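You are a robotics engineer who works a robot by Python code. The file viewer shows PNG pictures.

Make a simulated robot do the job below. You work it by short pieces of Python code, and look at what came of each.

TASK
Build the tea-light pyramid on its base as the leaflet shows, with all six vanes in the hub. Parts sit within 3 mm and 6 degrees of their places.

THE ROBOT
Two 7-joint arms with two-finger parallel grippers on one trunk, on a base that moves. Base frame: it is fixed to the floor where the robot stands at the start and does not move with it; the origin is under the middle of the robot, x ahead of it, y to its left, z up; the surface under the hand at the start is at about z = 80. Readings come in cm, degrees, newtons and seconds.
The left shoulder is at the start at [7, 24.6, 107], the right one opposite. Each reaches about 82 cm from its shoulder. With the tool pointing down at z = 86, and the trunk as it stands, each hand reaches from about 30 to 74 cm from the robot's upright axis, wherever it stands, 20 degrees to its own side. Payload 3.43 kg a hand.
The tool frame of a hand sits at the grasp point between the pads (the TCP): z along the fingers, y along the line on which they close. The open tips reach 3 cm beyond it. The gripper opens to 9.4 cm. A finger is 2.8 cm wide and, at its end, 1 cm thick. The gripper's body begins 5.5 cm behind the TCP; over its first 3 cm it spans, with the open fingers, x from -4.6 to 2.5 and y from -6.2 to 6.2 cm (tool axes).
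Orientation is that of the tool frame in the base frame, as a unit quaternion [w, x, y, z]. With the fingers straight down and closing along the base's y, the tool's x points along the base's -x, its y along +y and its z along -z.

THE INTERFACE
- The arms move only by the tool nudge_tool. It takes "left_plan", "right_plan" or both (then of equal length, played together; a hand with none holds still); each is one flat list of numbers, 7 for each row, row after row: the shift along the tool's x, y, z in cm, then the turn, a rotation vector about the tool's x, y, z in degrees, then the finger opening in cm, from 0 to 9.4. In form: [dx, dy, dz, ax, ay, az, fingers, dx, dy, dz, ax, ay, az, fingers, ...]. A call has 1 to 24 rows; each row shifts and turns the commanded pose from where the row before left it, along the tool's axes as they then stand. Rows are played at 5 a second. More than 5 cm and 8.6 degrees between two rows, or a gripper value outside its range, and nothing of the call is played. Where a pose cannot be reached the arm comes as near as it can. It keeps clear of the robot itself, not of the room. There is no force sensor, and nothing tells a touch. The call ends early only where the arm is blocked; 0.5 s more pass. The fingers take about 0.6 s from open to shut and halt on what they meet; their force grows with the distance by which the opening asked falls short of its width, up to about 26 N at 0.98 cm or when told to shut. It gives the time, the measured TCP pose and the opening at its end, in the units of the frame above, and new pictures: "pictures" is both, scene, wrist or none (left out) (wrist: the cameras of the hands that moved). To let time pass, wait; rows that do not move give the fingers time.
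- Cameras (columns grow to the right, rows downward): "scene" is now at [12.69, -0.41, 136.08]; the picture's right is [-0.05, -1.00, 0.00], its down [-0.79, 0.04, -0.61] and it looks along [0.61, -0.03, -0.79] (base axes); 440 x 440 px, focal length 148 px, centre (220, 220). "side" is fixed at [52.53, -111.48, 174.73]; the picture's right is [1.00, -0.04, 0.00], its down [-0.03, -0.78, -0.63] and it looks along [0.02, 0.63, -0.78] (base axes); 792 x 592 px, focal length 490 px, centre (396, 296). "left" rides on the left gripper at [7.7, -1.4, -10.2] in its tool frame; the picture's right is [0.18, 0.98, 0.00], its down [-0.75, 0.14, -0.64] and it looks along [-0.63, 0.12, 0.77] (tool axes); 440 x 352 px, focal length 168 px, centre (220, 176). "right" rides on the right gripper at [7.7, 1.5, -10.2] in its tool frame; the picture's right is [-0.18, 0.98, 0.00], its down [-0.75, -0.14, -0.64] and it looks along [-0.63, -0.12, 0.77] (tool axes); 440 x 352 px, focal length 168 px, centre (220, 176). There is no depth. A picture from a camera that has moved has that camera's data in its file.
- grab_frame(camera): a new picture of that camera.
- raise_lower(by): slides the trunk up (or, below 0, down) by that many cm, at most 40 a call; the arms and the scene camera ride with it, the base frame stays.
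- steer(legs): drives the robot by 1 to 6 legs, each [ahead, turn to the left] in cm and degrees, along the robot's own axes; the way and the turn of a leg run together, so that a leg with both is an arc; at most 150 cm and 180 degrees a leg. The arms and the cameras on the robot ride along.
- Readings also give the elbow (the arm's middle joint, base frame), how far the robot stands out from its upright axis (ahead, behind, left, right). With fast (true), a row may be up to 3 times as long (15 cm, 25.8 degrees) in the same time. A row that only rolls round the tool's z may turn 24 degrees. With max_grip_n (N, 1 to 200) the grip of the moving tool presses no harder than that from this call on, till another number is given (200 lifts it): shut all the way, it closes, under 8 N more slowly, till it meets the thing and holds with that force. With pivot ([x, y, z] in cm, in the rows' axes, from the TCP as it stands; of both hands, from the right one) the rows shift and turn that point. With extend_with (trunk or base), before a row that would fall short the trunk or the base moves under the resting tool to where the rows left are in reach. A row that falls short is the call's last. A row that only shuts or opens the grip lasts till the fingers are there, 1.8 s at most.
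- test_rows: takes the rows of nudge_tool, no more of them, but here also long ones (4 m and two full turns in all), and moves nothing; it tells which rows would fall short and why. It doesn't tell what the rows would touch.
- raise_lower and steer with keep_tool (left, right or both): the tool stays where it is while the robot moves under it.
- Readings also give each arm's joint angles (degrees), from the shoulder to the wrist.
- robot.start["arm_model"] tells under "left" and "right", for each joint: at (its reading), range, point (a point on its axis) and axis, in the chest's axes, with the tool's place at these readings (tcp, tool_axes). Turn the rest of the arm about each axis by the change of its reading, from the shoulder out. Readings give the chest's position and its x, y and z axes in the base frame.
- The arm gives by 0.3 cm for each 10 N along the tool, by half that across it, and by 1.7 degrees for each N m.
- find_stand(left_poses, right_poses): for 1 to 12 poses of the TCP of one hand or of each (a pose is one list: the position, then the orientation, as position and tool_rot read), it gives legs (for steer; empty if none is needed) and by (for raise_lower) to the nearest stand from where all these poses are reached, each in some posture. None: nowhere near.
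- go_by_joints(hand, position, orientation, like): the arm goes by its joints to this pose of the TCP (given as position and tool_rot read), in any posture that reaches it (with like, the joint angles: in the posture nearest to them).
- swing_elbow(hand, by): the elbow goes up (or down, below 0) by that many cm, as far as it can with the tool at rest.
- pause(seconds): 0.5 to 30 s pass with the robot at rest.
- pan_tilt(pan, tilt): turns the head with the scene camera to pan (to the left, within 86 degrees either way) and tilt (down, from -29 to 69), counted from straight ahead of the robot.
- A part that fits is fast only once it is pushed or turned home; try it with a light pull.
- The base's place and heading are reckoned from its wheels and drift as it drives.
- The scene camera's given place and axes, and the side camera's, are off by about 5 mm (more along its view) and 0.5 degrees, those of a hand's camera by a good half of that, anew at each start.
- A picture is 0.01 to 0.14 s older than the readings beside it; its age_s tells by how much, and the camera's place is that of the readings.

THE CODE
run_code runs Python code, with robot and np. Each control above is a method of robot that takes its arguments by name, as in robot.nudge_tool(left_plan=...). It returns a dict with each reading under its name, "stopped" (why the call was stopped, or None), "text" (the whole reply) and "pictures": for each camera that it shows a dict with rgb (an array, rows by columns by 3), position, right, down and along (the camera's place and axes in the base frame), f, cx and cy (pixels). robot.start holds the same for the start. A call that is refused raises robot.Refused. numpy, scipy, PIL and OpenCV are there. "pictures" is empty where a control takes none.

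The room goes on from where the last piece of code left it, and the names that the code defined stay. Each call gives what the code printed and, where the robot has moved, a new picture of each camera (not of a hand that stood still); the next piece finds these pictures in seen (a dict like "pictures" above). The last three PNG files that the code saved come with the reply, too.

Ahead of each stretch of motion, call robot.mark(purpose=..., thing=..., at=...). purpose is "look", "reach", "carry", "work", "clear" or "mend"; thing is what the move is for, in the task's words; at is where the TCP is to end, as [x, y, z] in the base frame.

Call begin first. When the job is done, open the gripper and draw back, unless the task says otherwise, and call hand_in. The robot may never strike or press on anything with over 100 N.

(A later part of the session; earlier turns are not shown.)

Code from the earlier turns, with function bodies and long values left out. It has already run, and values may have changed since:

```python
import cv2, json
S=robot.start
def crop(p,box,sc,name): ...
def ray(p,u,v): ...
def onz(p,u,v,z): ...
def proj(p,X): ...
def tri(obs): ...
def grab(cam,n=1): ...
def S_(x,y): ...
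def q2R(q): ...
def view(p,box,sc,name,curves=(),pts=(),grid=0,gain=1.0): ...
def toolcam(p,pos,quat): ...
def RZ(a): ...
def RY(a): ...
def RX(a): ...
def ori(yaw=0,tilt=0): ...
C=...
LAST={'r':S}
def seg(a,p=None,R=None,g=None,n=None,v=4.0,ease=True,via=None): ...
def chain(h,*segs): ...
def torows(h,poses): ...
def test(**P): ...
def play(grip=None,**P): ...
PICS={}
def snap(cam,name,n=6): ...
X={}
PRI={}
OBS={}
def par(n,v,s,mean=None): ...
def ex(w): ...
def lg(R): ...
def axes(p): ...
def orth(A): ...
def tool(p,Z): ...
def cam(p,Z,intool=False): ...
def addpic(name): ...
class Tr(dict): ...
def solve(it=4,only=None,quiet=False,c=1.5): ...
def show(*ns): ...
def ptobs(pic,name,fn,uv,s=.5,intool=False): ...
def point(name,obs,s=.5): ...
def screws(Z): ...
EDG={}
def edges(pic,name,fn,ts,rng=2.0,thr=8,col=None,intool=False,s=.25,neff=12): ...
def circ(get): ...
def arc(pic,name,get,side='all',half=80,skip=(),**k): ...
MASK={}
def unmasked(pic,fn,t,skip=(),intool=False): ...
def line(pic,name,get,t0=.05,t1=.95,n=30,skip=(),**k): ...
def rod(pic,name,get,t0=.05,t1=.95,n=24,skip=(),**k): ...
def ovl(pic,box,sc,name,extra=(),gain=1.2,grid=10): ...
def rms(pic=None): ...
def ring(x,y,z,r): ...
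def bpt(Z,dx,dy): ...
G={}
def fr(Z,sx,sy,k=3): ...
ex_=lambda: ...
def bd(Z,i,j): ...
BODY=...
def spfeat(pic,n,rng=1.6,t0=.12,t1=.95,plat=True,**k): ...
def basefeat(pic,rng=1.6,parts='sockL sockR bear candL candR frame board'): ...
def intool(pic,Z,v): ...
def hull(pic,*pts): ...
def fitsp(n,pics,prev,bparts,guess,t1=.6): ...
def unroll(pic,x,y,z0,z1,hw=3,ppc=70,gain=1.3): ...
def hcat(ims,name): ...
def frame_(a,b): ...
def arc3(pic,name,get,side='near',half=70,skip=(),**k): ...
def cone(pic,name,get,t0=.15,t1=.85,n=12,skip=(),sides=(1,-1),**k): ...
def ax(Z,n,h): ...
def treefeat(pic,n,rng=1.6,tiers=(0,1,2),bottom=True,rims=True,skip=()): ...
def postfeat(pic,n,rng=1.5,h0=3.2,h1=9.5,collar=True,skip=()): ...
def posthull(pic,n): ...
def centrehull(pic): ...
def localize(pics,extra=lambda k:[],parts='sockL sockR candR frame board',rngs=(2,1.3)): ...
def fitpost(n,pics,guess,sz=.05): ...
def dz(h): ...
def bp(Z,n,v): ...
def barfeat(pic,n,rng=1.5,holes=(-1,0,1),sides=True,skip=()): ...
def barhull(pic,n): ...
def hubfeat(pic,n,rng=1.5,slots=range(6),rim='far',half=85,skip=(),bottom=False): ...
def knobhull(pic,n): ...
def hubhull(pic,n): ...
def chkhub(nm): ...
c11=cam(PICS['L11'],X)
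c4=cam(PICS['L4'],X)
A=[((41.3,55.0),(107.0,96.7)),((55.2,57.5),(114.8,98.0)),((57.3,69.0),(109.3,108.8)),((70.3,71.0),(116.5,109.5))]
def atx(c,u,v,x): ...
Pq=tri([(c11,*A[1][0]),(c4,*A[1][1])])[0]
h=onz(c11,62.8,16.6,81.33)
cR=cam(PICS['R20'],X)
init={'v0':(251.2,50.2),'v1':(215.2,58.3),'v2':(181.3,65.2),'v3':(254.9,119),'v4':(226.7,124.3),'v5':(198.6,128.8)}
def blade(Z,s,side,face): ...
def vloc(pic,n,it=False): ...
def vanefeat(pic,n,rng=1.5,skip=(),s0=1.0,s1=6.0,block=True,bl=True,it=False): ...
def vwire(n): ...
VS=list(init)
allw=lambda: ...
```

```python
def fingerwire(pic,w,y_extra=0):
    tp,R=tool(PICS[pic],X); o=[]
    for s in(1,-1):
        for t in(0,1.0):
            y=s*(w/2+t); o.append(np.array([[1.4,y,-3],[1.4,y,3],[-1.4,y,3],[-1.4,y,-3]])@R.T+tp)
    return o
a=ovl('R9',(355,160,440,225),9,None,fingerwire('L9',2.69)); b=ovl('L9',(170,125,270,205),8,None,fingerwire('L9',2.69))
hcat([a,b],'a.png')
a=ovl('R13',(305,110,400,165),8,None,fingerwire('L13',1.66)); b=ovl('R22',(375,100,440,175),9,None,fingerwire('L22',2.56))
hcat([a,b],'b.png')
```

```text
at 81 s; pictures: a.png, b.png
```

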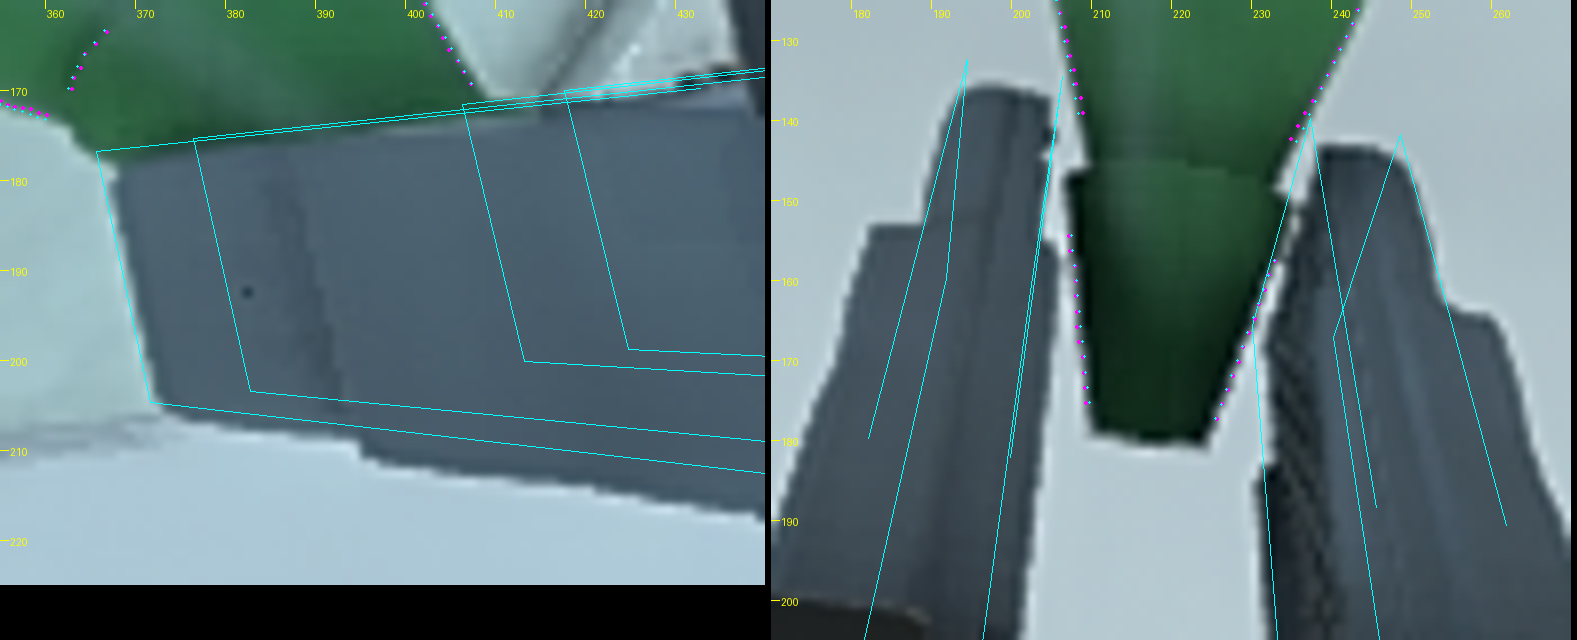

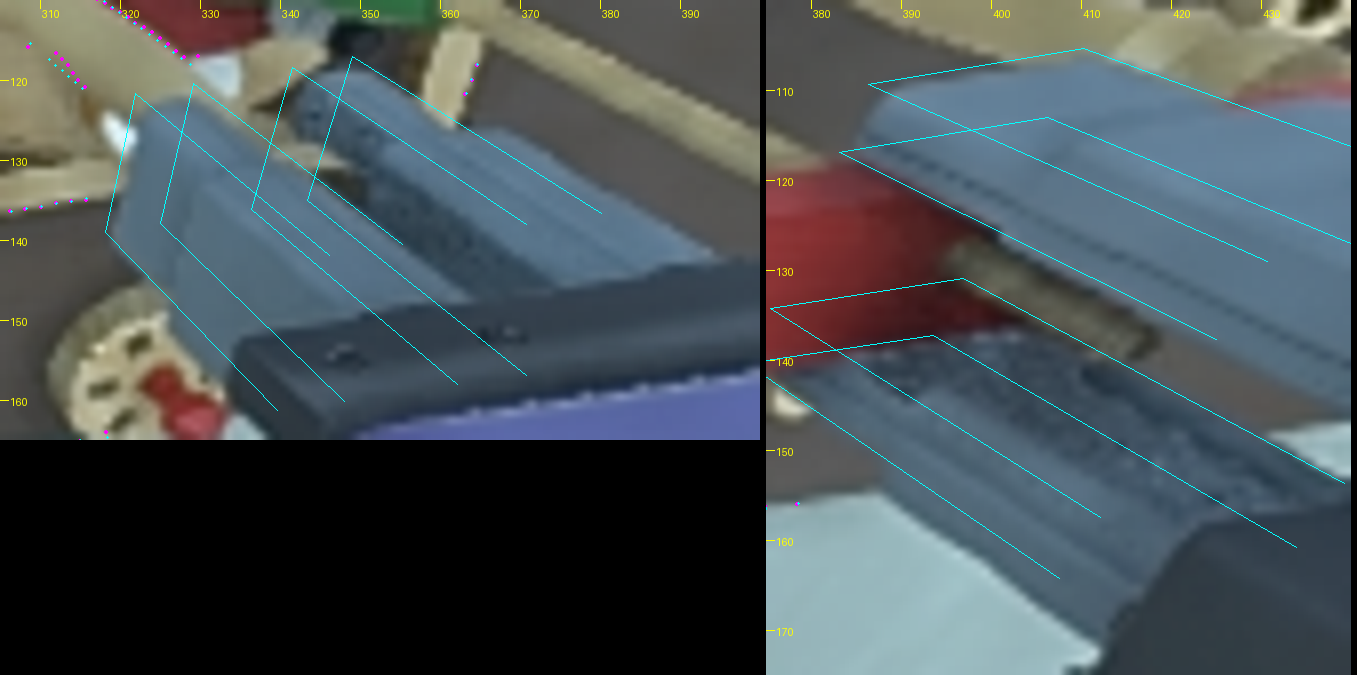

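```python
from scipy.optimize import least_squares
AM=S['arm_model']
def fk(h,q,chest):
    m=AM[h]; T=np.eye(4); pts=[]
    for i in range(7):
        a=np.array(m['axis'][i]); a=a/np.linalg.norm(a); p=np.array(m['point'][i]); pts.append(T[:3,:3]@p+T[:3,3]+chest)
        R=ex(a*(q[i]-m['at'][i])); M=np.eye(4); M[:3,:3]=R; M[:3,3]=p-R@p; T=T@M
    return T[:3,:3]@np.array(m['tcp'])+T[:3,3]+chest, T[:3,:3]@orth(np.array(m['tool_axes']).T), np.array(pts)
r=LAST['r']
for h in C:
    p,R,pts=fk(h,r[h+'_joint angles'],np.array([0,0,107.])); print(p,r[h+'_position'],lg(R@C[h]['R'].T),pts[3],r[h+'_elbow'])
def ik(h,p,R,q0,chest,w=.002):
    lo,hi=np.array(AM[h]['range']).T
    def f(q):
        a,b,_=fk(h,q,chest); return np.r_[a-p,lg(b@R.T)*.3,w*(q-q0)]
    s=least_squares(f,np.clip(q0,lo+1,hi-1),bounds=(lo+.5,hi-.5)); return s.x,np.linalg.norm(s.fun[:6])
CORN=np.array([1.35,0,2.95]); TILT=26
def pickpose(n,xc=1.0,h=.82):
    b=X[n]; R=ori(b[3],TILT); c=b[:3]+RZ(b[3])@RY(2)@[xc,0,-h]; return c-R@CORN,R
HUB=np.array([42.98,-3.67,104.16])
def placepose(phi,xc=1.0,h=.82):
    R=ori(phi,TILT+2); c=HUB+RZ(phi)@[1.37+xc,0,1.55-h]; return c-R@CORN,R
q0=np.array(r['right_joint angles'])
for up in(12,15,18):
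    ch=np.array([0,0,107.+up]); print('up',up)
    for n in VS:
        p,R=pickpose(n); q,e=ik('right',p,R,np.array([130,40,50,130,-60,-70,110.]),ch); print(n,p,q.round(0),round(e,2))
    q=np.array([130,20,60,100,-40,-80,110.])
    for phi in(30,90,150,210,270):
        p,R=placepose(phi); q,e=ik('right',p,R,q,ch); print(phi,q.round(0),round(e,2))
    q=np.array([130,20,60,100,-40,-80,110.])
    for phi in(-30,-90,-150):
        p,R=placepose(phi); q,e=ik('right',p,R,q,ch); print(phi,q.round(0),round(e,2))
```

```text
[ 42.9   -3.76 105.7 ] [42.88, -3.81, 105.81] [-0.01 -0.03  0.05] [ 31.39  27.72 122.56] [31.26, 27.67, 122.9]
[ 37.24 -26.77 111.67] [37.25, -26.9, 111.63] [ 0.36 -0.21  0.09] [ 13.32 -48.83 121.88] [13.38, -48.88, 121.77]
up 12
v0 [ 33.31 -19.7   87.36] [ 110.   52.   34.  143. -123.  -73.  128.] 1.64
v1 [ 33.38 -26.19  87.37] [ 111.   82.   32.  143. -125.  -69.   97.] 2.03
v2 [ 33.35 -32.71  87.35] [  98.  106.   47.  143. -124.  -64.   70.] 0.85
v3 [ 45.9 -19.7  87.4] [ 111.   48.   40.  125. -115.  -60.  110.] 0.0
v4 [ 45.88 -26.18  87.42] [ 115.   61.   35.  126. -117.  -56.   96.] 0.0
v5 [ 45.87 -32.7   87.42] [ 120.   75.   31.  124. -114.  -54.   79.] 0.0
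30 [126.  34.  67. 123. -72. -67.  78.] 0.0
90 [103.  41.  86. 114. -49. -75.   1.] 0.0
150 [  96.   30.   93.   97.  -21. -111.  -45.] 0.0
210 [ 100.   18.   88.   89.   -3. -146.  -77.] 0.0
270 [ 101.   16.   89.   97.  -10. -163. -116.] 0.0
-30 [143.  10.  54. 114. -50. -78. 138.] 0.0
-90 [151. -11.  39.  97.  -5. -90. 171.] 0.0
-150 [161. -22.  15. 103.  46. -83. 171.] 6.53
up 15
v0 [ 33.31 -19.7   87.36] [ 104.   54.   33.  143. -134.  -75.  132.] 0.0
v1 [ 33.38 -26.19  87.37] [ 112.   77.   23.  143. -139.  -66.  107.] 0.28
v2 [ 33.35 -32.71  87.35] [ 100.  103.   38.  142. -134.  -61.   76.] 0.0
v3 [ 45.9 -19.7  87.4] [ 105.   46.   40.  122. -120.  -59.  113.] 0.0
v4 [ 45.88 -26.18  87.42] [ 109.   59.   35.  123. -122.  -53.  100.] 0.0
v5 [ 45.87 -32.7   87.42] [ 114.   71.   30.  121. -121.  -49.   84.] 0.0
30 [124.  33.  64. 123. -78. -64.  80.] 0.0
90 [101.  41.  83. 115. -53. -71.  -0.] 0.0
150 [  93.   31.   91.   98.  -25. -107.  -48.] 0.0
210 [  97.   18.   87.   90.   -9. -142.  -81.] 0.0
270 [  95.   16.   90.   98.  -15. -163. -115.] 0.0
-30 [140.   9.  52. 115. -55. -76. 141.] 0.0
-90 [148. -13.  37.  98.  -8. -85. 171.] 0.0
-150 [157. -22.  15. 103.  44. -79. 171.] 6.2
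up 18
v0 [ 33.31 -19.7   87.36] [  97.   51.   33.  139. -139.  -74.  134.] 0.0
v1 [ 33.38 -26.19  87.37] [ 105.   71.   24.  140. -146.  -64.  115.] 0.0
v2 [ 33.35 -32.71  87.35] [ 102.   97.   31.  137. -142.  -56.   83.] 0.0
v3 [ 45.9 -19.7  87.4] [ 100.   44.   41.  119. -125.  -57.  115.] 0.0
v4 [ 45.88 -26.18  87.42] [ 103.   56.   37.  119. -128.  -51.  103.] 0.0
v5 [ 45.87 -32.7   87.42] [ 108.   67.   32.  117. -127.  -45.   88.] 0.0
30 [121.  31.  61. 124. -85. -61.  83.] 0.0
90 [ 99.  41.  80. 115. -58. -67.  -2.] 0.0
150 [  91.   31.   89.   98.  -29. -103.  -51.] 0.0
210 [  94.   18.   86.   90.  -15. -137.  -84.] 0.0
270 [  90.   16.   90.   98.  -21. -163. -115.] 0.0
-30 [136.   7.  51. 115. -60. -73. 144.] 0.0
-90 [145. -15.  36.  98. -11. -81. 171.] 0.0
-150 [153. -22.  15. 103.  42. -75. 171.] 5.92
at 81 s; pictures: none, as the robot has not moved
```

```python
TILT=24
def pickpose(n,xc=.98,h=.8):
    b=X[n]; R=ori(b[3],TILT); c=b[:3]+RZ(b[3])@RY(2)@[xc,0,-h]; return c-R@CORN,R
def placepose(phi,xc=.98,h=.8):
    R=ori(phi,TILT+2); c=HUB+RZ(phi)@[1.37+xc,0,1.55-h]; return c-R@CORN,R
ch=np.array([0,0,125.5]); lo,hi=np.array(AM['right']['range']).T
for phi,q in((270,[90,16,90,98,-21,-160,-115]),(-90,[145,-15,36,98,-11,-81,171]),(210,[94,18,86,90,-15,-137,-84])):
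    p,R=placepose(phi); print(phi)
    for q3 in(10,25,40,55,70,85,100):
        def f(x):
            qq=np.r_[x[:2],q3,x[2:]]; a,b,_=fk('right',qq,ch); return np.r_[a-p,lg(b@R.T)*.3]
        s=least_squares(f,np.delete(np.array(q,float),2)); qq=np.r_[s.x[:2],q3,s.x[2:]]
        print('  ',qq.round(0),round(np.linalg.norm(s.fun),2),'margin',np.minimum(qq-lo,hi-qq).min().round(0),fk('right',qq,ch)[2][3].round(0))
for n in VS[:3]:
    p,R=pickpose(n); print(n,ik('right',p+[0,0,2.2],R,np.array([105,70,30,138,-140,-64,115.]),ch))
```

```text
270
   [ 184.  -82.   10.   99. -152.   96. -123.] 0.0 margin -59.0 [ 10.   4. 129.]
   [ 156.  -32.   25.   99.   13.  -70. -212.] 0.0 margin -40.0 [ 19.  -8. 146.]
   [ 140.   -8.   40.   99.  -18.  -83. -183.] 0.0 margin -11.0 [ 27. -19. 146.]
   [ 125.    6.   55.   99.  -31. -102. -164.] 0.0 margin 8.0 [ 32. -25. 141.]
   [ 110.   14.   70.   99.  -35. -122. -148.] 0.0 margin 24.0 [ 34. -29. 134.]
   [  95.   17.   85.   99.  -32. -145. -131.] 0.0 margin 19.0 [ 35. -30. 128.]
   [  80.   19.  100.  101.  -12. -180. -100.] 1.24 margin -16.0 [ 35. -31. 121.]
-90
   [184. -82.  10.  99.  86. -96. 115.] 0.0 margin -59.0 [ 10.   4. 129.]
   [156. -32.  25.  99.  13. -70. 148.] 0.0 margin -9.0 [ 19.  -8. 146.]
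   [140.  -8.  40.  99. -18. -83. 177.] 0.0 margin -5.0 [ 27. -19. 146.]
   [ 125.    6.   55.   99.  -31. -102.  196.] 0.0 margin -24.0 [ 32. -25. 141.]
   [ 110.   14.   70.   99.  -35. -122.  212.] 0.0 margin -40.0 [ 34. -29. 134.]
   [  95.   17.   85.   99.  -32. -145.  229.] 0.0 margin -57.0 [ 35. -30. 128.]
   [  80.   19.  100.  101.  -12. -180.  260.] 1.24 margin -88.0 [ 35. -31. 121.]
210
   [ 150.  -38.   10.   92.   52.  -92. -170.] 0.0 margin -15.0 [ 21.  -6. 144.]
   [ 143.  -18.   25.   92.   24.  -87. -153.] 0.0 margin 5.0 [ 26. -15. 146.]
   [ 132.   -1.   40.   92.    2.  -93. -133.] 0.0 margin 22.0 [ 30. -22. 143.]
   [ 120.   10.   55.   92.  -11. -104. -117.] 0.0 margin 33.0 [ 33. -27. 139.]
   [ 107.   17.   70.   92.  -18. -117. -102.] 0.0 margin 40.0 [ 35. -30. 133.]
   [  94.   20.   85.   92.  -19. -133.  -87.] 0.0 margin 31.0 [ 35. -32. 127.]
   [  81.   19.  100.   92.  -12. -156.  -65.] 0.0 margin 8.0 [ 35. -31. 121.]
v0 (array([  98.19,   55.67,   36.99,  140.92, -132.59,  -74.51,  127.59]), np.float64(0.0009204892656838259))
v1 (array([ 107.73,   75.45,   26.03,  141.67, -137.78,  -65.6 ,  107.69]), np.float64(0.0004381395281167617))
v2 (array([  99.04,   99.01,   37.97,  139.3 , -133.59,  -59.66,   78.11]), np.float64(0.001958398391918259))
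at 81 s; pictures: none, as the robot has not moved
```

```python
p0=C['left']['p']; park=np.array([44.0,15.0,110.0])
robot.mark(purpose="clear",thing="hub",at=list(park))
a=chain('left',dict(p=p0+[0.02,0,.46],n=1,ease=False),dict(g=8.2,n=1,ease=False))
P=seg(a[-1],p=park,R=ori(-90,40),g=8.2,via=[p0+[0,2,4.5],p0+[0,9,5]],v=3)
print(np.array([[*q['p'],*lg(q['R']@ori(-90).T)] for q in P]))
test(left=a+P)
```

```text
[[ 42.97  -3.28 106.37  -1.54  -0.    -1.44]
 [ 42.97  -1.61 107.92  -6.11  -0.    -1.28]
 [ 43.02   0.93 109.02 -11.67  -0.    -1.08]
 [ 43.12   3.65 109.61 -17.22  -0.    -0.87]
 [ 43.27   6.41 109.9  -22.78  -0.    -0.66]
 [ 43.46   9.18 110.03 -28.33  -0.    -0.45]
 [ 43.7   11.96 110.05 -33.89  -0.    -0.24]
 [ 43.92  14.23 110.02 -38.46  -0.    -0.06]
 [ 44.    15.   110.   -40.    -0.     0.  ]]
every row is in reach
at 81 s; pictures: scene, side
```

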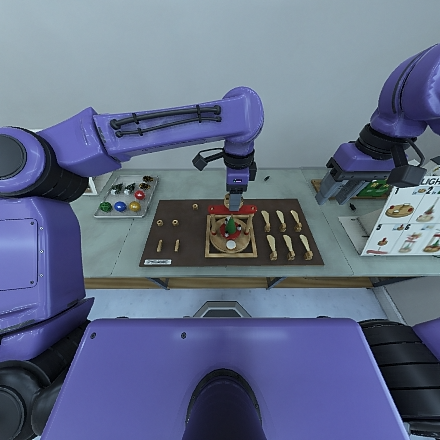

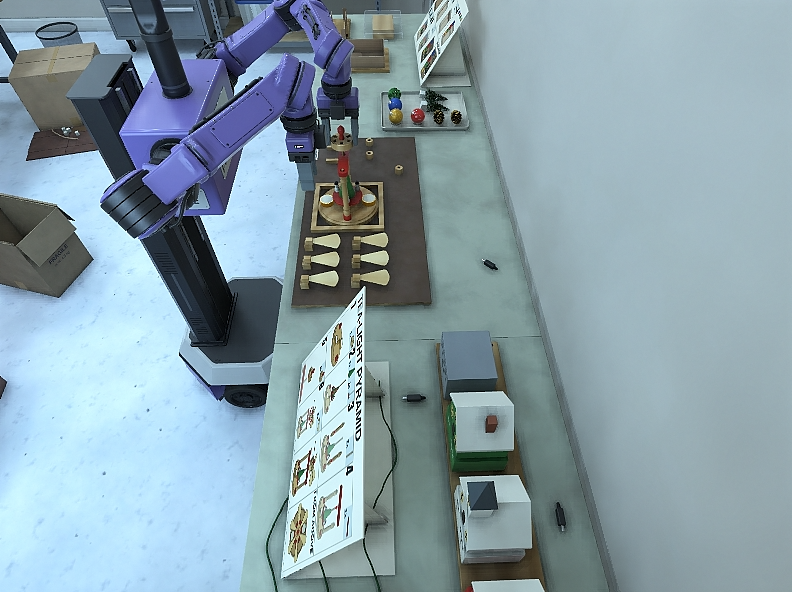

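```python
r=play(left=a); r=play(left=P)
snap('left','L28',8); snap('right','R28',8); addpic('L28'); addpic('R28')
tg,Rg=pickpose('v3')
robot.mark(purpose="reach",thing="vane",at=list(tg))
r=robot.raise_lower(by=18.5,keep_tool='both'); LAST['r']=r; print(r['text'])
snap('left','L29',8); snap('right','R29',8); addpic('L29'); addpic('R29')
view(PICS['L29'],(130,40,310,220),7,'a.png',grid=10,gain=1.3); view(PICS['R29'],(280,60,440,190),8,'b.png',grid=10,gain=1.3)
```

```text
left cmd [ 42.97  -3.67 105.71] read-cmd [-0.15 -0.12  0.12] rot err [-0.16  0.    0.2 ] w 8.17 q [123.5, 12.0, 82.2, 88.1, -21.4, -110.8, 18.6] elbow [31.32, 27.66, 122.41] chest [-0.07, -0.04, 107.02] t 81.8
left cmd [ 44.  15. 110.] read-cmd [-0.13 -0.12  0.17] rot err [-0.02 -0.08 -0.23] w 8.17 q [108.6, 63.1, 98.1, 109.5, -19.9, -93.7, -10.1] elbow [21.92, 49.33, 112.06] chest [-0.05, -0.0, 106.95] t 84.0
clock: 87.3
left_position: [43.88, 14.86, 110.06]
left_tool_rot: [0.241, 0.666, 0.663, -0.242]
left_width: 8.17
left_joint angles: [87.5, 69.2, 91.4, 118.9, -42.9, -71.0, -28.7]
left_elbow: [20.17, 50.58, 124.52]
right_position: [37.3, -26.73, 111.68]
right_tool_rot: [0.001, -0.001, 1.0, 0.002]
right_width: 4.01
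right_joint angles: [143.2, 73.5, 44.6, 132.7, -43.5, -103.5, 85.3]
right_elbow: [14.87, -51.8, 132.45]
trunk travel left (down, up): [-83.5, 0.5]
robot x, y, heading: [-0.17, 0.34, -0.2]
stands out: [49.9, 27.2, 57.4, 59.2]
chest position: [0.09, 0.03, 125.34]
chest axes: [[1.0, 0.0, -0.0001], [0.0, 1.0, 0.0], [0.0001, 0.0, 1.0]]
head pan, tilt: [0.0, 54.9]
at 87 s; pictures: scene, left, side, a.png, b.png
```

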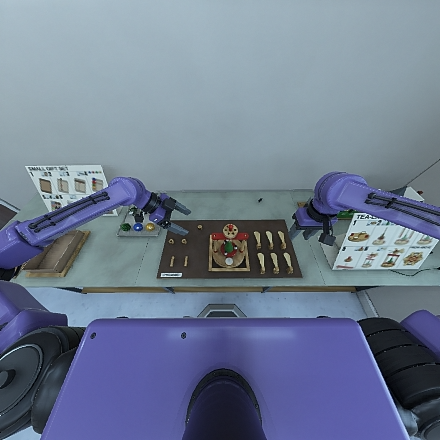

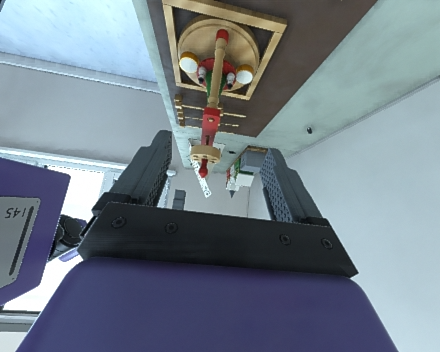

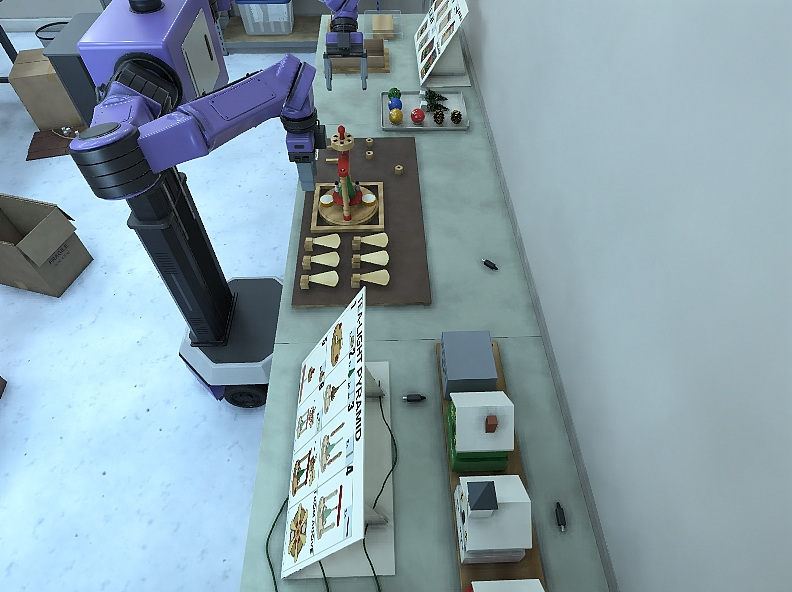

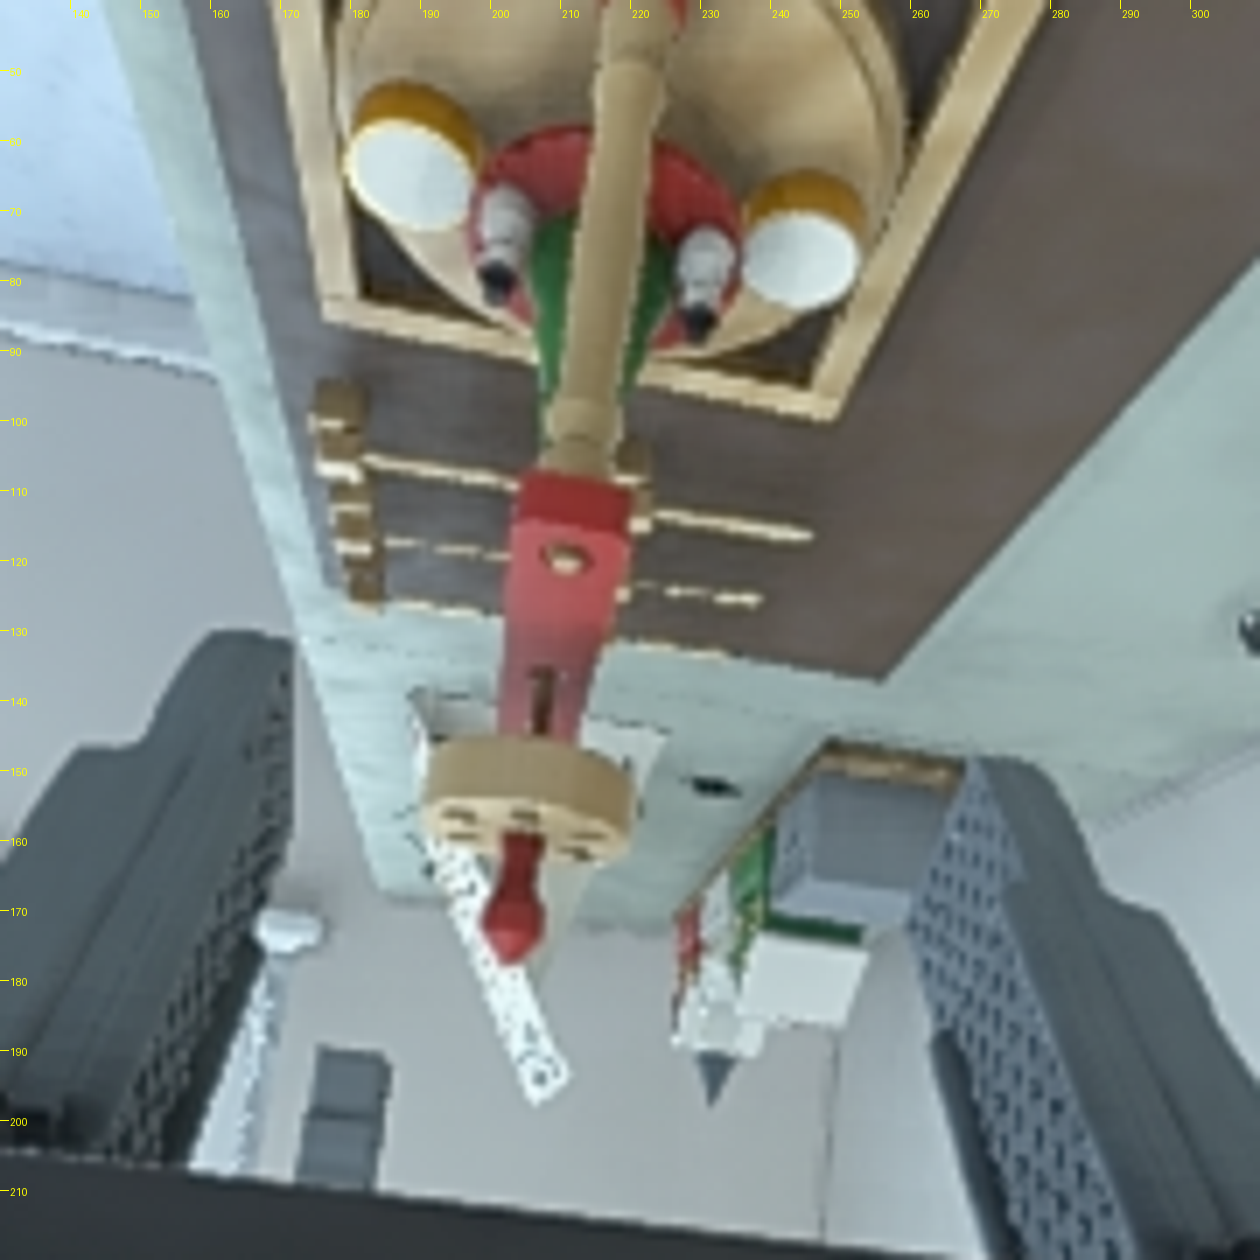

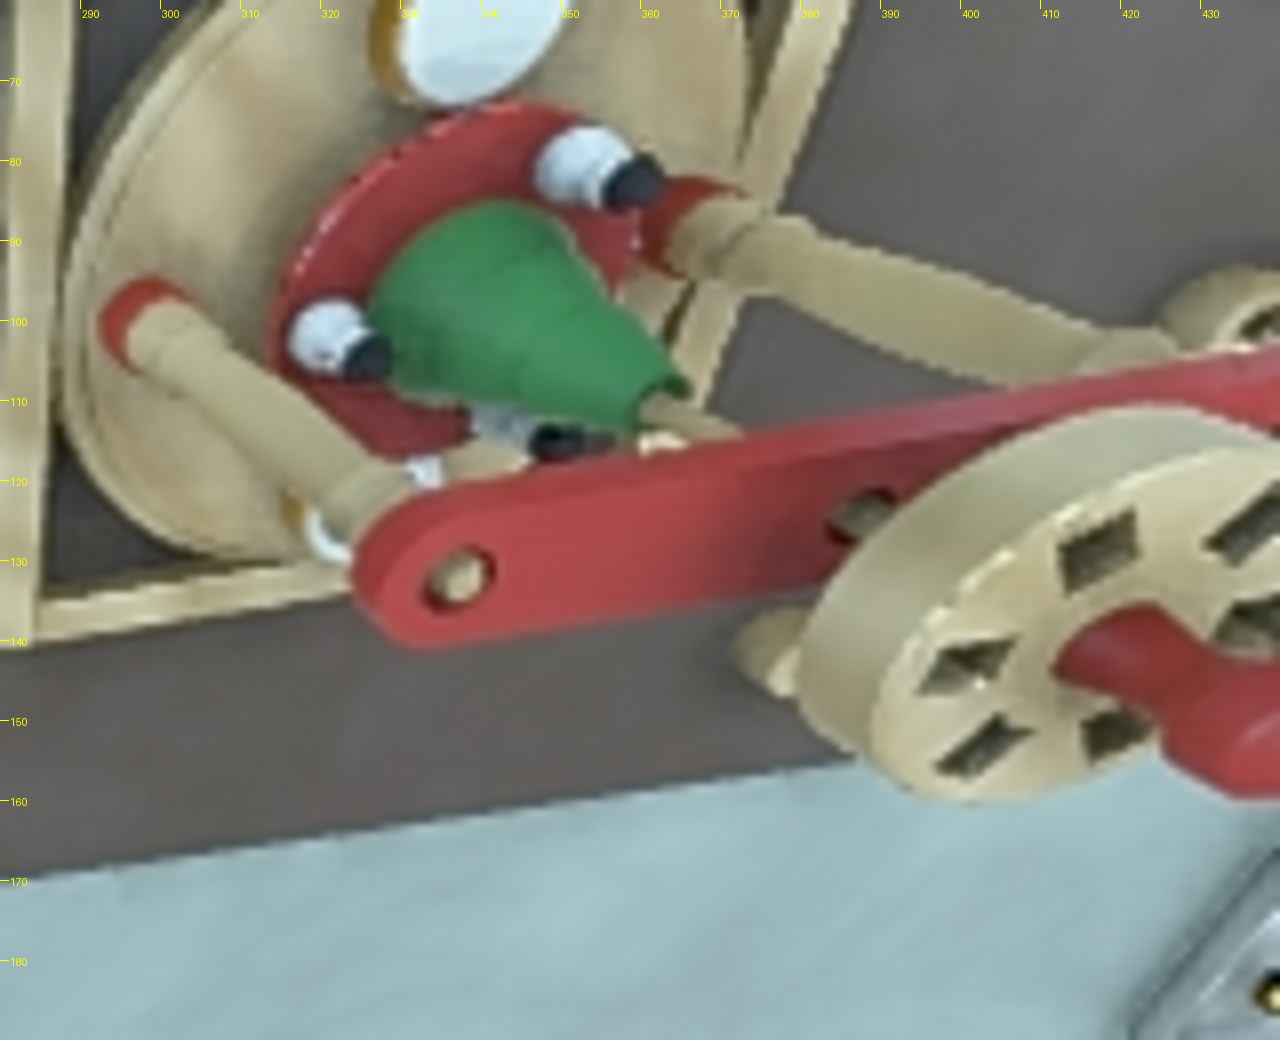

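```python
def wristd(q,h='right'):
    w=q['p']-19*q['R'][:,2]; return np.linalg.norm(w-[7,-24.6 if h=='right' else 24.6,125.45])
pre=tg+[0,0,2.8]
P=chain('right',dict(p=pre,R=Rg,g=3.0,via=[[42,-25,106],pre+[0,-.5,7]],v=3.6))
print(np.array([[*q['p'],wristd(q)] for q in P]))
r=play(right=P)
snap('right','R30',8); addpic('R30')
view(PICS['R30'],(0,0,440,230),3.4,'a.png',grid=20,gain=1.2)
ovl('R30',(170,90,270,210),9,'b.png',vwire('v3')+fingerwire('R30',3.0))
```

```text
[[ 37.82 -26.47 110.95  30.9 ]
 [ 39.42 -25.69 108.77  31.31]
 [ 41.14 -24.6  106.02  31.83]
 [ 42.63 -23.43 103.17  32.44]
 [ 43.9  -22.27 100.21  33.19]
 [ 44.93 -21.19  97.13  34.09]
 [ 45.66 -20.29  93.92  35.13]
 [ 45.97 -19.79  91.17  36.04]
 [ 45.99 -19.7   90.23  36.34]]
right cmd [ 45.99 -19.7   90.23] read-cmd [0.04 0.04 0.06] rot err [-0.    0.23 -0.06] w 2.97 q [102.1, 47.6, 44.1, 120.5, -116.6, -59.8, 108.1] elbow [28.1, -44.88, 127.47] chest [0.09, 0.05, 125.33] t 89.7
at 90 s; pictures: scene, right, side, a.png, b.png
```

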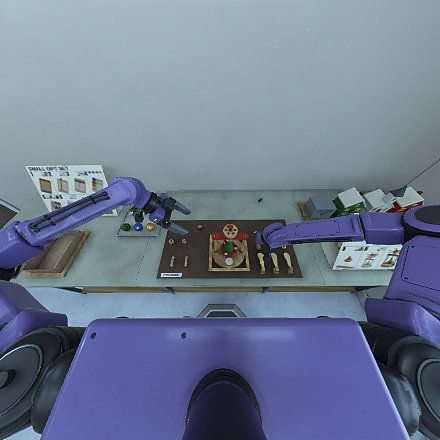

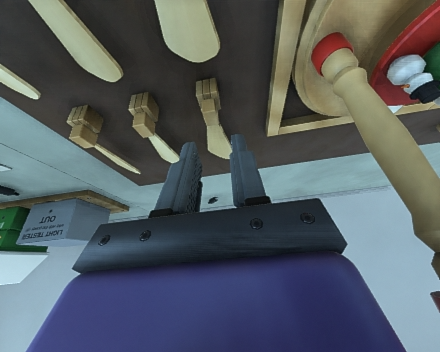

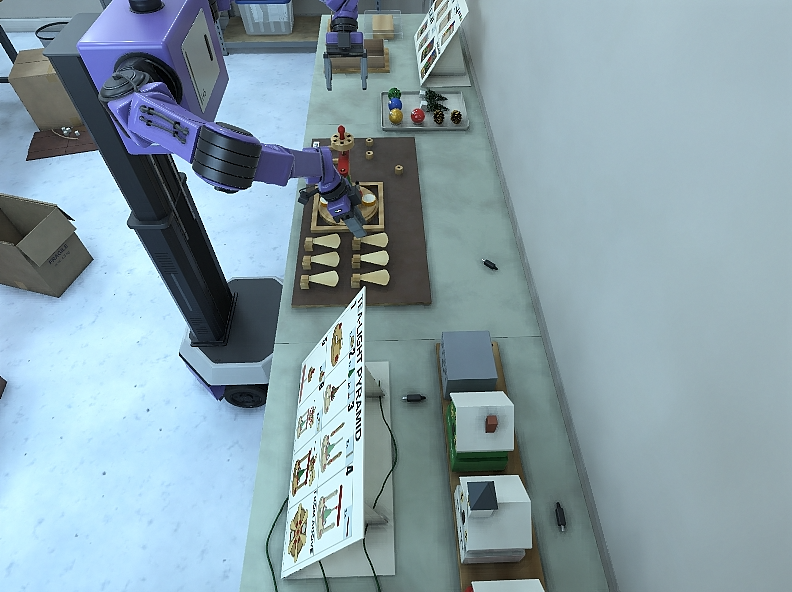

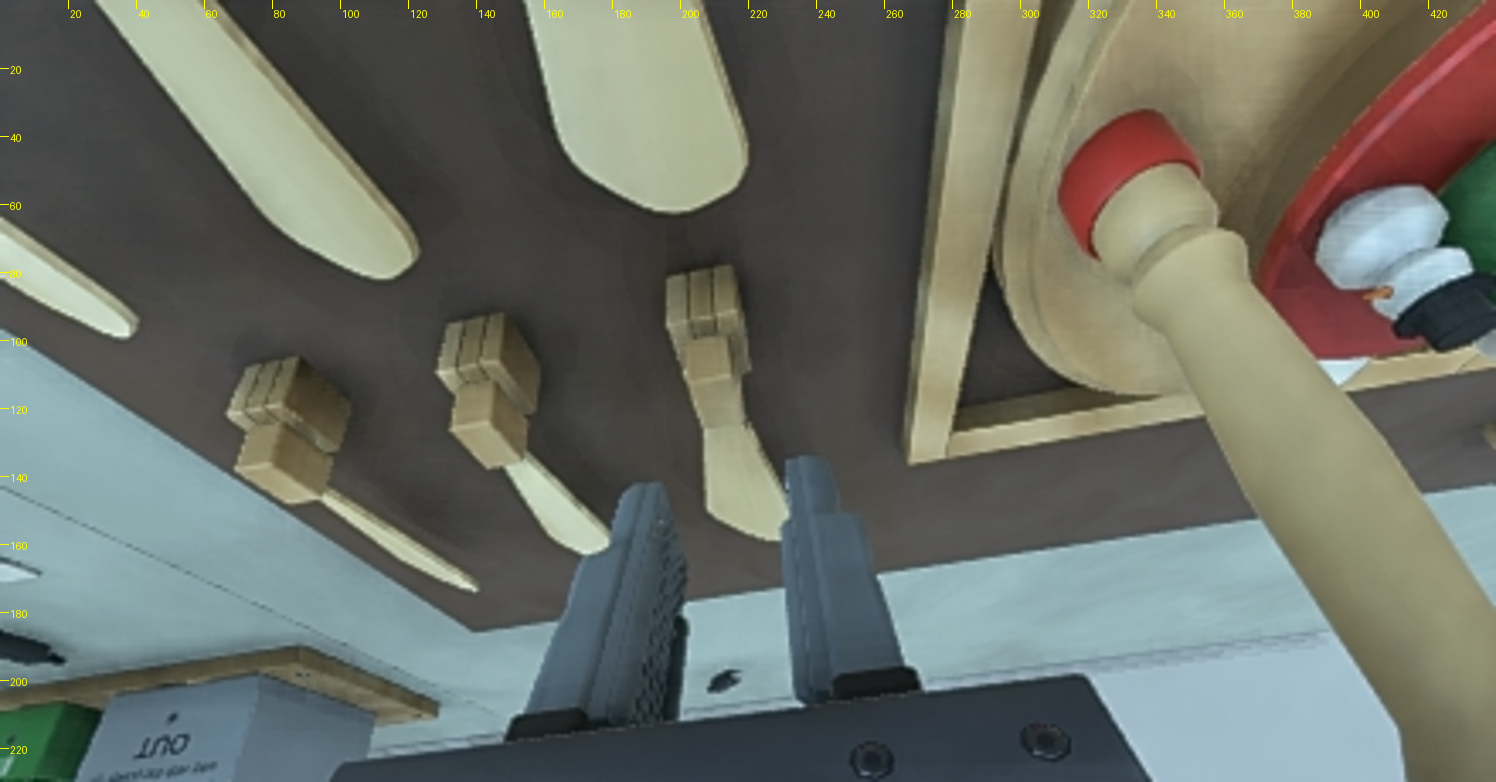

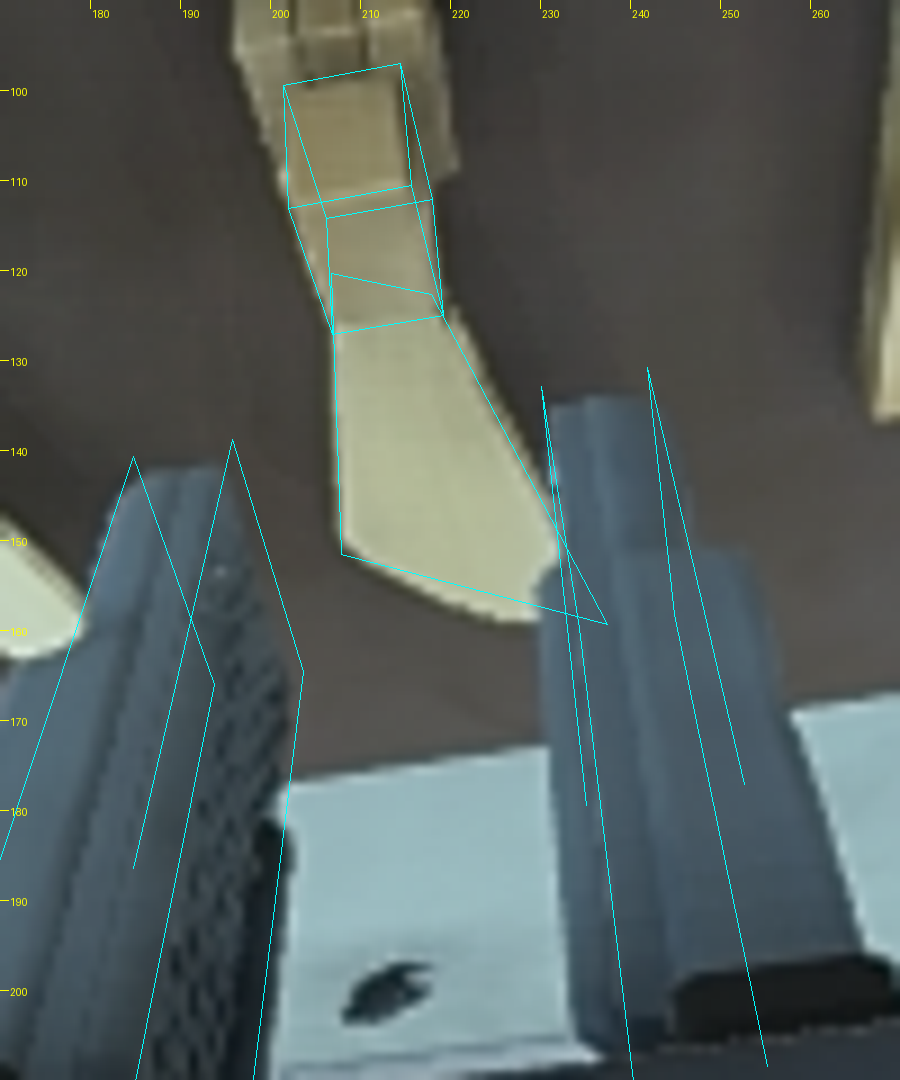

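```python
def RF(w):
    """finger masks of the right camera for opening w"""
    c=cam(PICS['R30'],X,True); o=[]
    for s in(1,-1):
        pts=[[x,s*(w/2+t),z] for x in(1.35,-1.35) for t,z in((0,2.9),(1.05,2.9),(-.15,1.4),(1.6,1.4),(-.15,-5),(2.2,-5))]
        o.append([tuple(v) for v in cv2.convexHull(np.float32(proj(c,np.array(pts))))[:,0]])
    return [BODY['right']]+o
def boxfeat(pic,name,get,n,rng=1.3,skip=(),it=False,bottom=True,thr=6,s=.35,only=None):
    """get(Z)->(x0,x1,halfwidth,z0,z1) in the frame of pose n; edges of faces turned to the camera"""
    cl=vloc(pic,n,it); x0,x1,w,z0,z1=get(X); lo=[x0,-w,z0]; hi=[x1,w,z1]
    vis={(a,sd):((cl[a]-hi[a]) if sd else (lo[a]-cl[a])) for a in range(3) for sd in(0,1)}
    for a in range(3):
        b,c=[i for i in range(3) if i!=a]
        for sb in(0,1):
            for sc_ in(0,1):
                key='%s%d%d%d'%(name,a,sb,sc_)
                if max(vis[(b,sb)],vis[(c,sc_)])<=0 or (only and key[-3:] not in only): continue
                if not bottom and c==2 and sc_==0: continue
                def g(Z,a=a,b=b,c=c,sb=sb,sc_=sc_):
                    x0,x1,w,z0,z1=get(Z); L=np.array([[x0,-w,z0],[x1,w,z1]]); p=np.zeros((2,3)); p[:,a]=L[:,a]; p[:,b]=L[sb,b]; p[:,c]=L[sc_,c]; return bp(Z,n,p)
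                line(pic,key,g,.2,.8,n=7,rng=rng,thr=thr,s=s,skip=skip,intool=it)
blk=lambda Z:(0,Z['vd'][0],Z['vd'][1],-Z['vd'][2],0)
MASK['R30']=RF(3.0)+[[(305,30),(355,30),(440,185),(440,260),(415,230),(310,65)],[(370,80),(440,0),(440,120),(380,115)]]
PRI['d_R30'][1][:]=[.1,.1,.1,.2,.2,.2]; PRI['d_R29'][1][:]=[.1,.1,.1,.2,.2,.2]; PRI['d_L29'][1][:]=[.1,.1,.1,.2,.2,.2]
for k in [k for k in OBS if k[1][:2] in VS and k[1][2]=='t' and k[0]=='L11']: OBS.pop(k); EDG.pop(k)
X['vd'][:]=[1.8,.56,1.55]
for rng in(2.2,1.5,1.3):
    basefeat('R30',rng,'frame board')
    arc('R30','sockbR',G['sockbR'],'near',80,rng=rng,col=[0,1,0],thr=10,s=.35)
    for n in('v3','v4','v5'): vanefeat('R30',n,rng,block=False,s0=.5); boxfeat('R30',n+'k',blk,n)
    for n in('v0','v1'): vanefeat('R30',n,rng,block=False,s0=.5)
    boxfeat('L11','v3k',blk,'v3')
    solve(2,only=VS+['vd','vb','d_R30','m_right','d_R20','d_R0','d_R13','d_R14','d_R18','d_R19','d_R21','d_R22','d_R23','d_R24','d_R25','d_R3','d_R4','d_R5','d_R6','d_R9','o_right'])
show(*VS,'vd','vb','d_R30','m_right','o_right')
ovl('R30',(55,70,245,180),8,'a.png')
```

```text
v0 [ 32.44 -19.71  84.96   0.01   0.98   1.62] +- [0.01 0.01 0.03 0.11 0.37 0.33]
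v1 [ 32.5  -26.21  84.98  -0.08   0.34   2.16] +- [0.02 0.01 0.03 0.15 0.33 0.28]
v2 [ 32.48 -32.73  84.97   0.03   0.43   1.94] +- [0.02 0.02 0.03 0.19 0.34 0.31]
v3 [ 45.03 -19.71  84.99   0.27  -0.18   1.67] +- [0.01 0.01 0.01 0.09 0.32 0.17]
v4 [ 45.02 -26.2   84.99   0.38  -0.09   1.15] +- [0.01 0.01 0.02 0.15 0.33 0.22]
v5 [ 45.01 -32.72  84.99   0.05   0.27   1.87] +- [0.01 0.02 0.02 0.18 0.32 0.21]
vd [1.8  0.59 1.45] +- [0.01 0.   0.01]
vb [-0.67 26.89  0.59  0.23  0.21] +- [0.01 0.33 0.01 0.   0.01]
d_R30 [ 0.1   0.08 -0.03 -0.12  0.33 -0.1 ] +- [0.02 0.01 0.02 0.04 0.06 0.05]
m_right [ 0.09  0.3  -0.06 -0.04  0.08 -0.03] +- [0.01 0.01 0.01 0.03 0.03 0.03]
o_right [-0.01 -0.04 -0.02  0.24 -0.1   0.12] +- [0.02 0.01 0.01 0.03 0.04 0.04]
at 90 s; pictures: a.png
```

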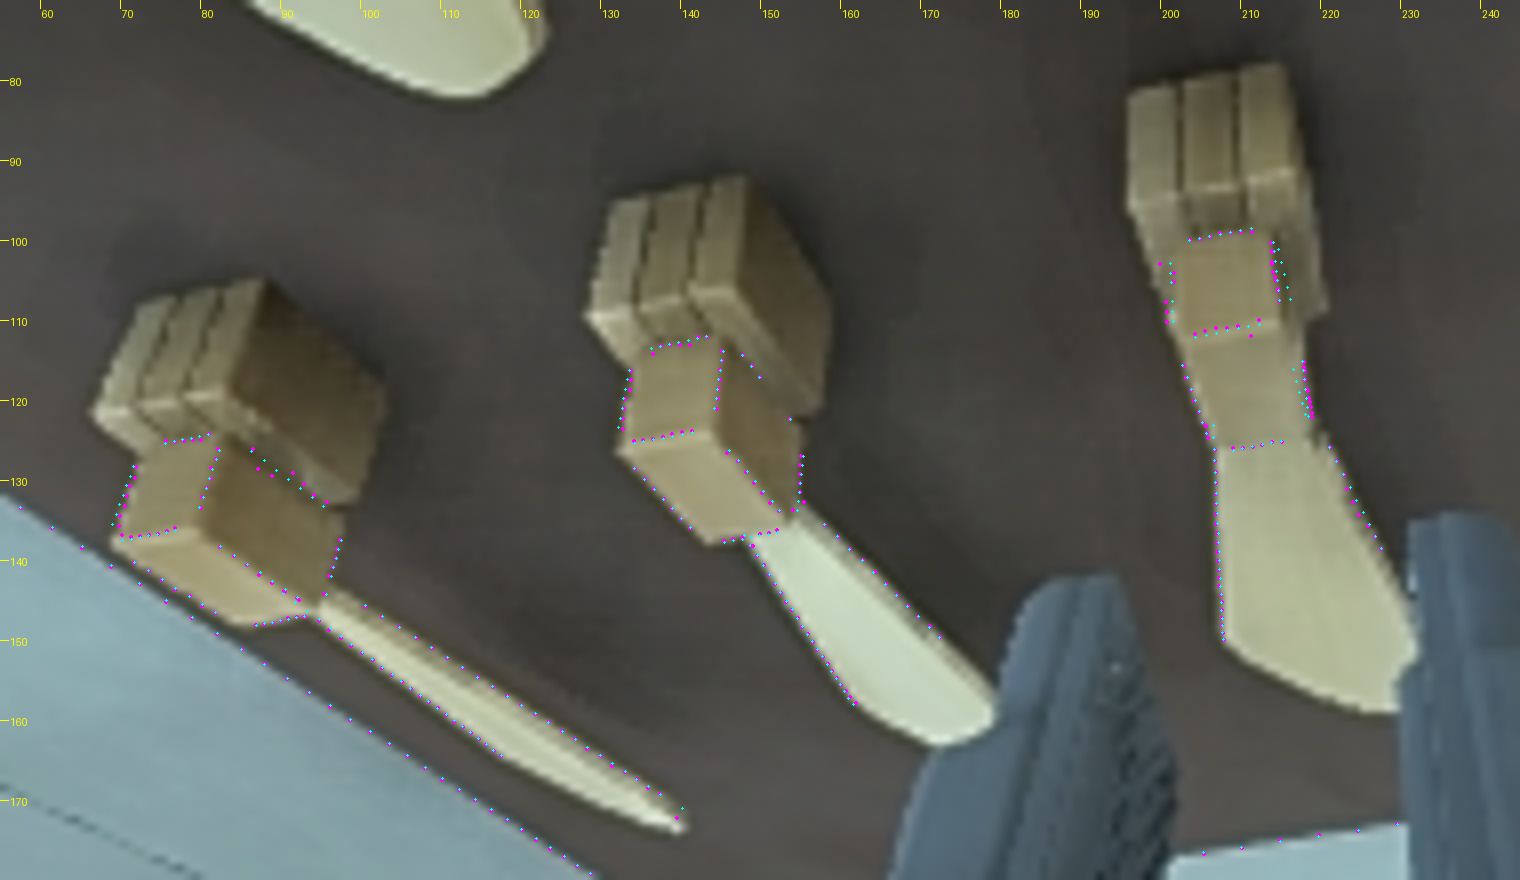

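```python
def err(pic):
    tp,R=tool(PICS[pic],X); c=PICS[pic]['cmd']; return (tp+R@CORN)-(c['p']+c['R']@CORN), R@c['R'].T
tg,Rg=pickpose('v3'); e,eR=err('R30'); print(e,lg(eR))
r=play(right=chain('right',dict(p=tg-e,R=Rg,g=2.2,n=4),dict(g=0,n=1,ease=False)),grip=18)
snap('right','R31',8); addpic('R31'); snap('side','S31',6); addpic('S31')
hcat([ovl('R31',(175,95,255,205),10,None,vwire('v3')),view(PICS['S31'],(335,215,395,260),11,None,grid=10,gain=1.2)],'a.png')
```

```text
[ 0.08  0.04 -0.05] [0.11 0.23 0.02]
right cmd [ 45.94 -19.75  87.45] read-cmd [-0.1   0.09 -0.03] rot err [ 0.33 -0.24  0.39] w 1.1 q [97.8, 46.0, 43.6, 117.5, -122.2, -57.3, 110.0] elbow [28.71, -43.99, 126.36] chest [0.09, 0.08, 125.33] t 91.6
at 92 s; pictures: scene, right, side, a.png
```

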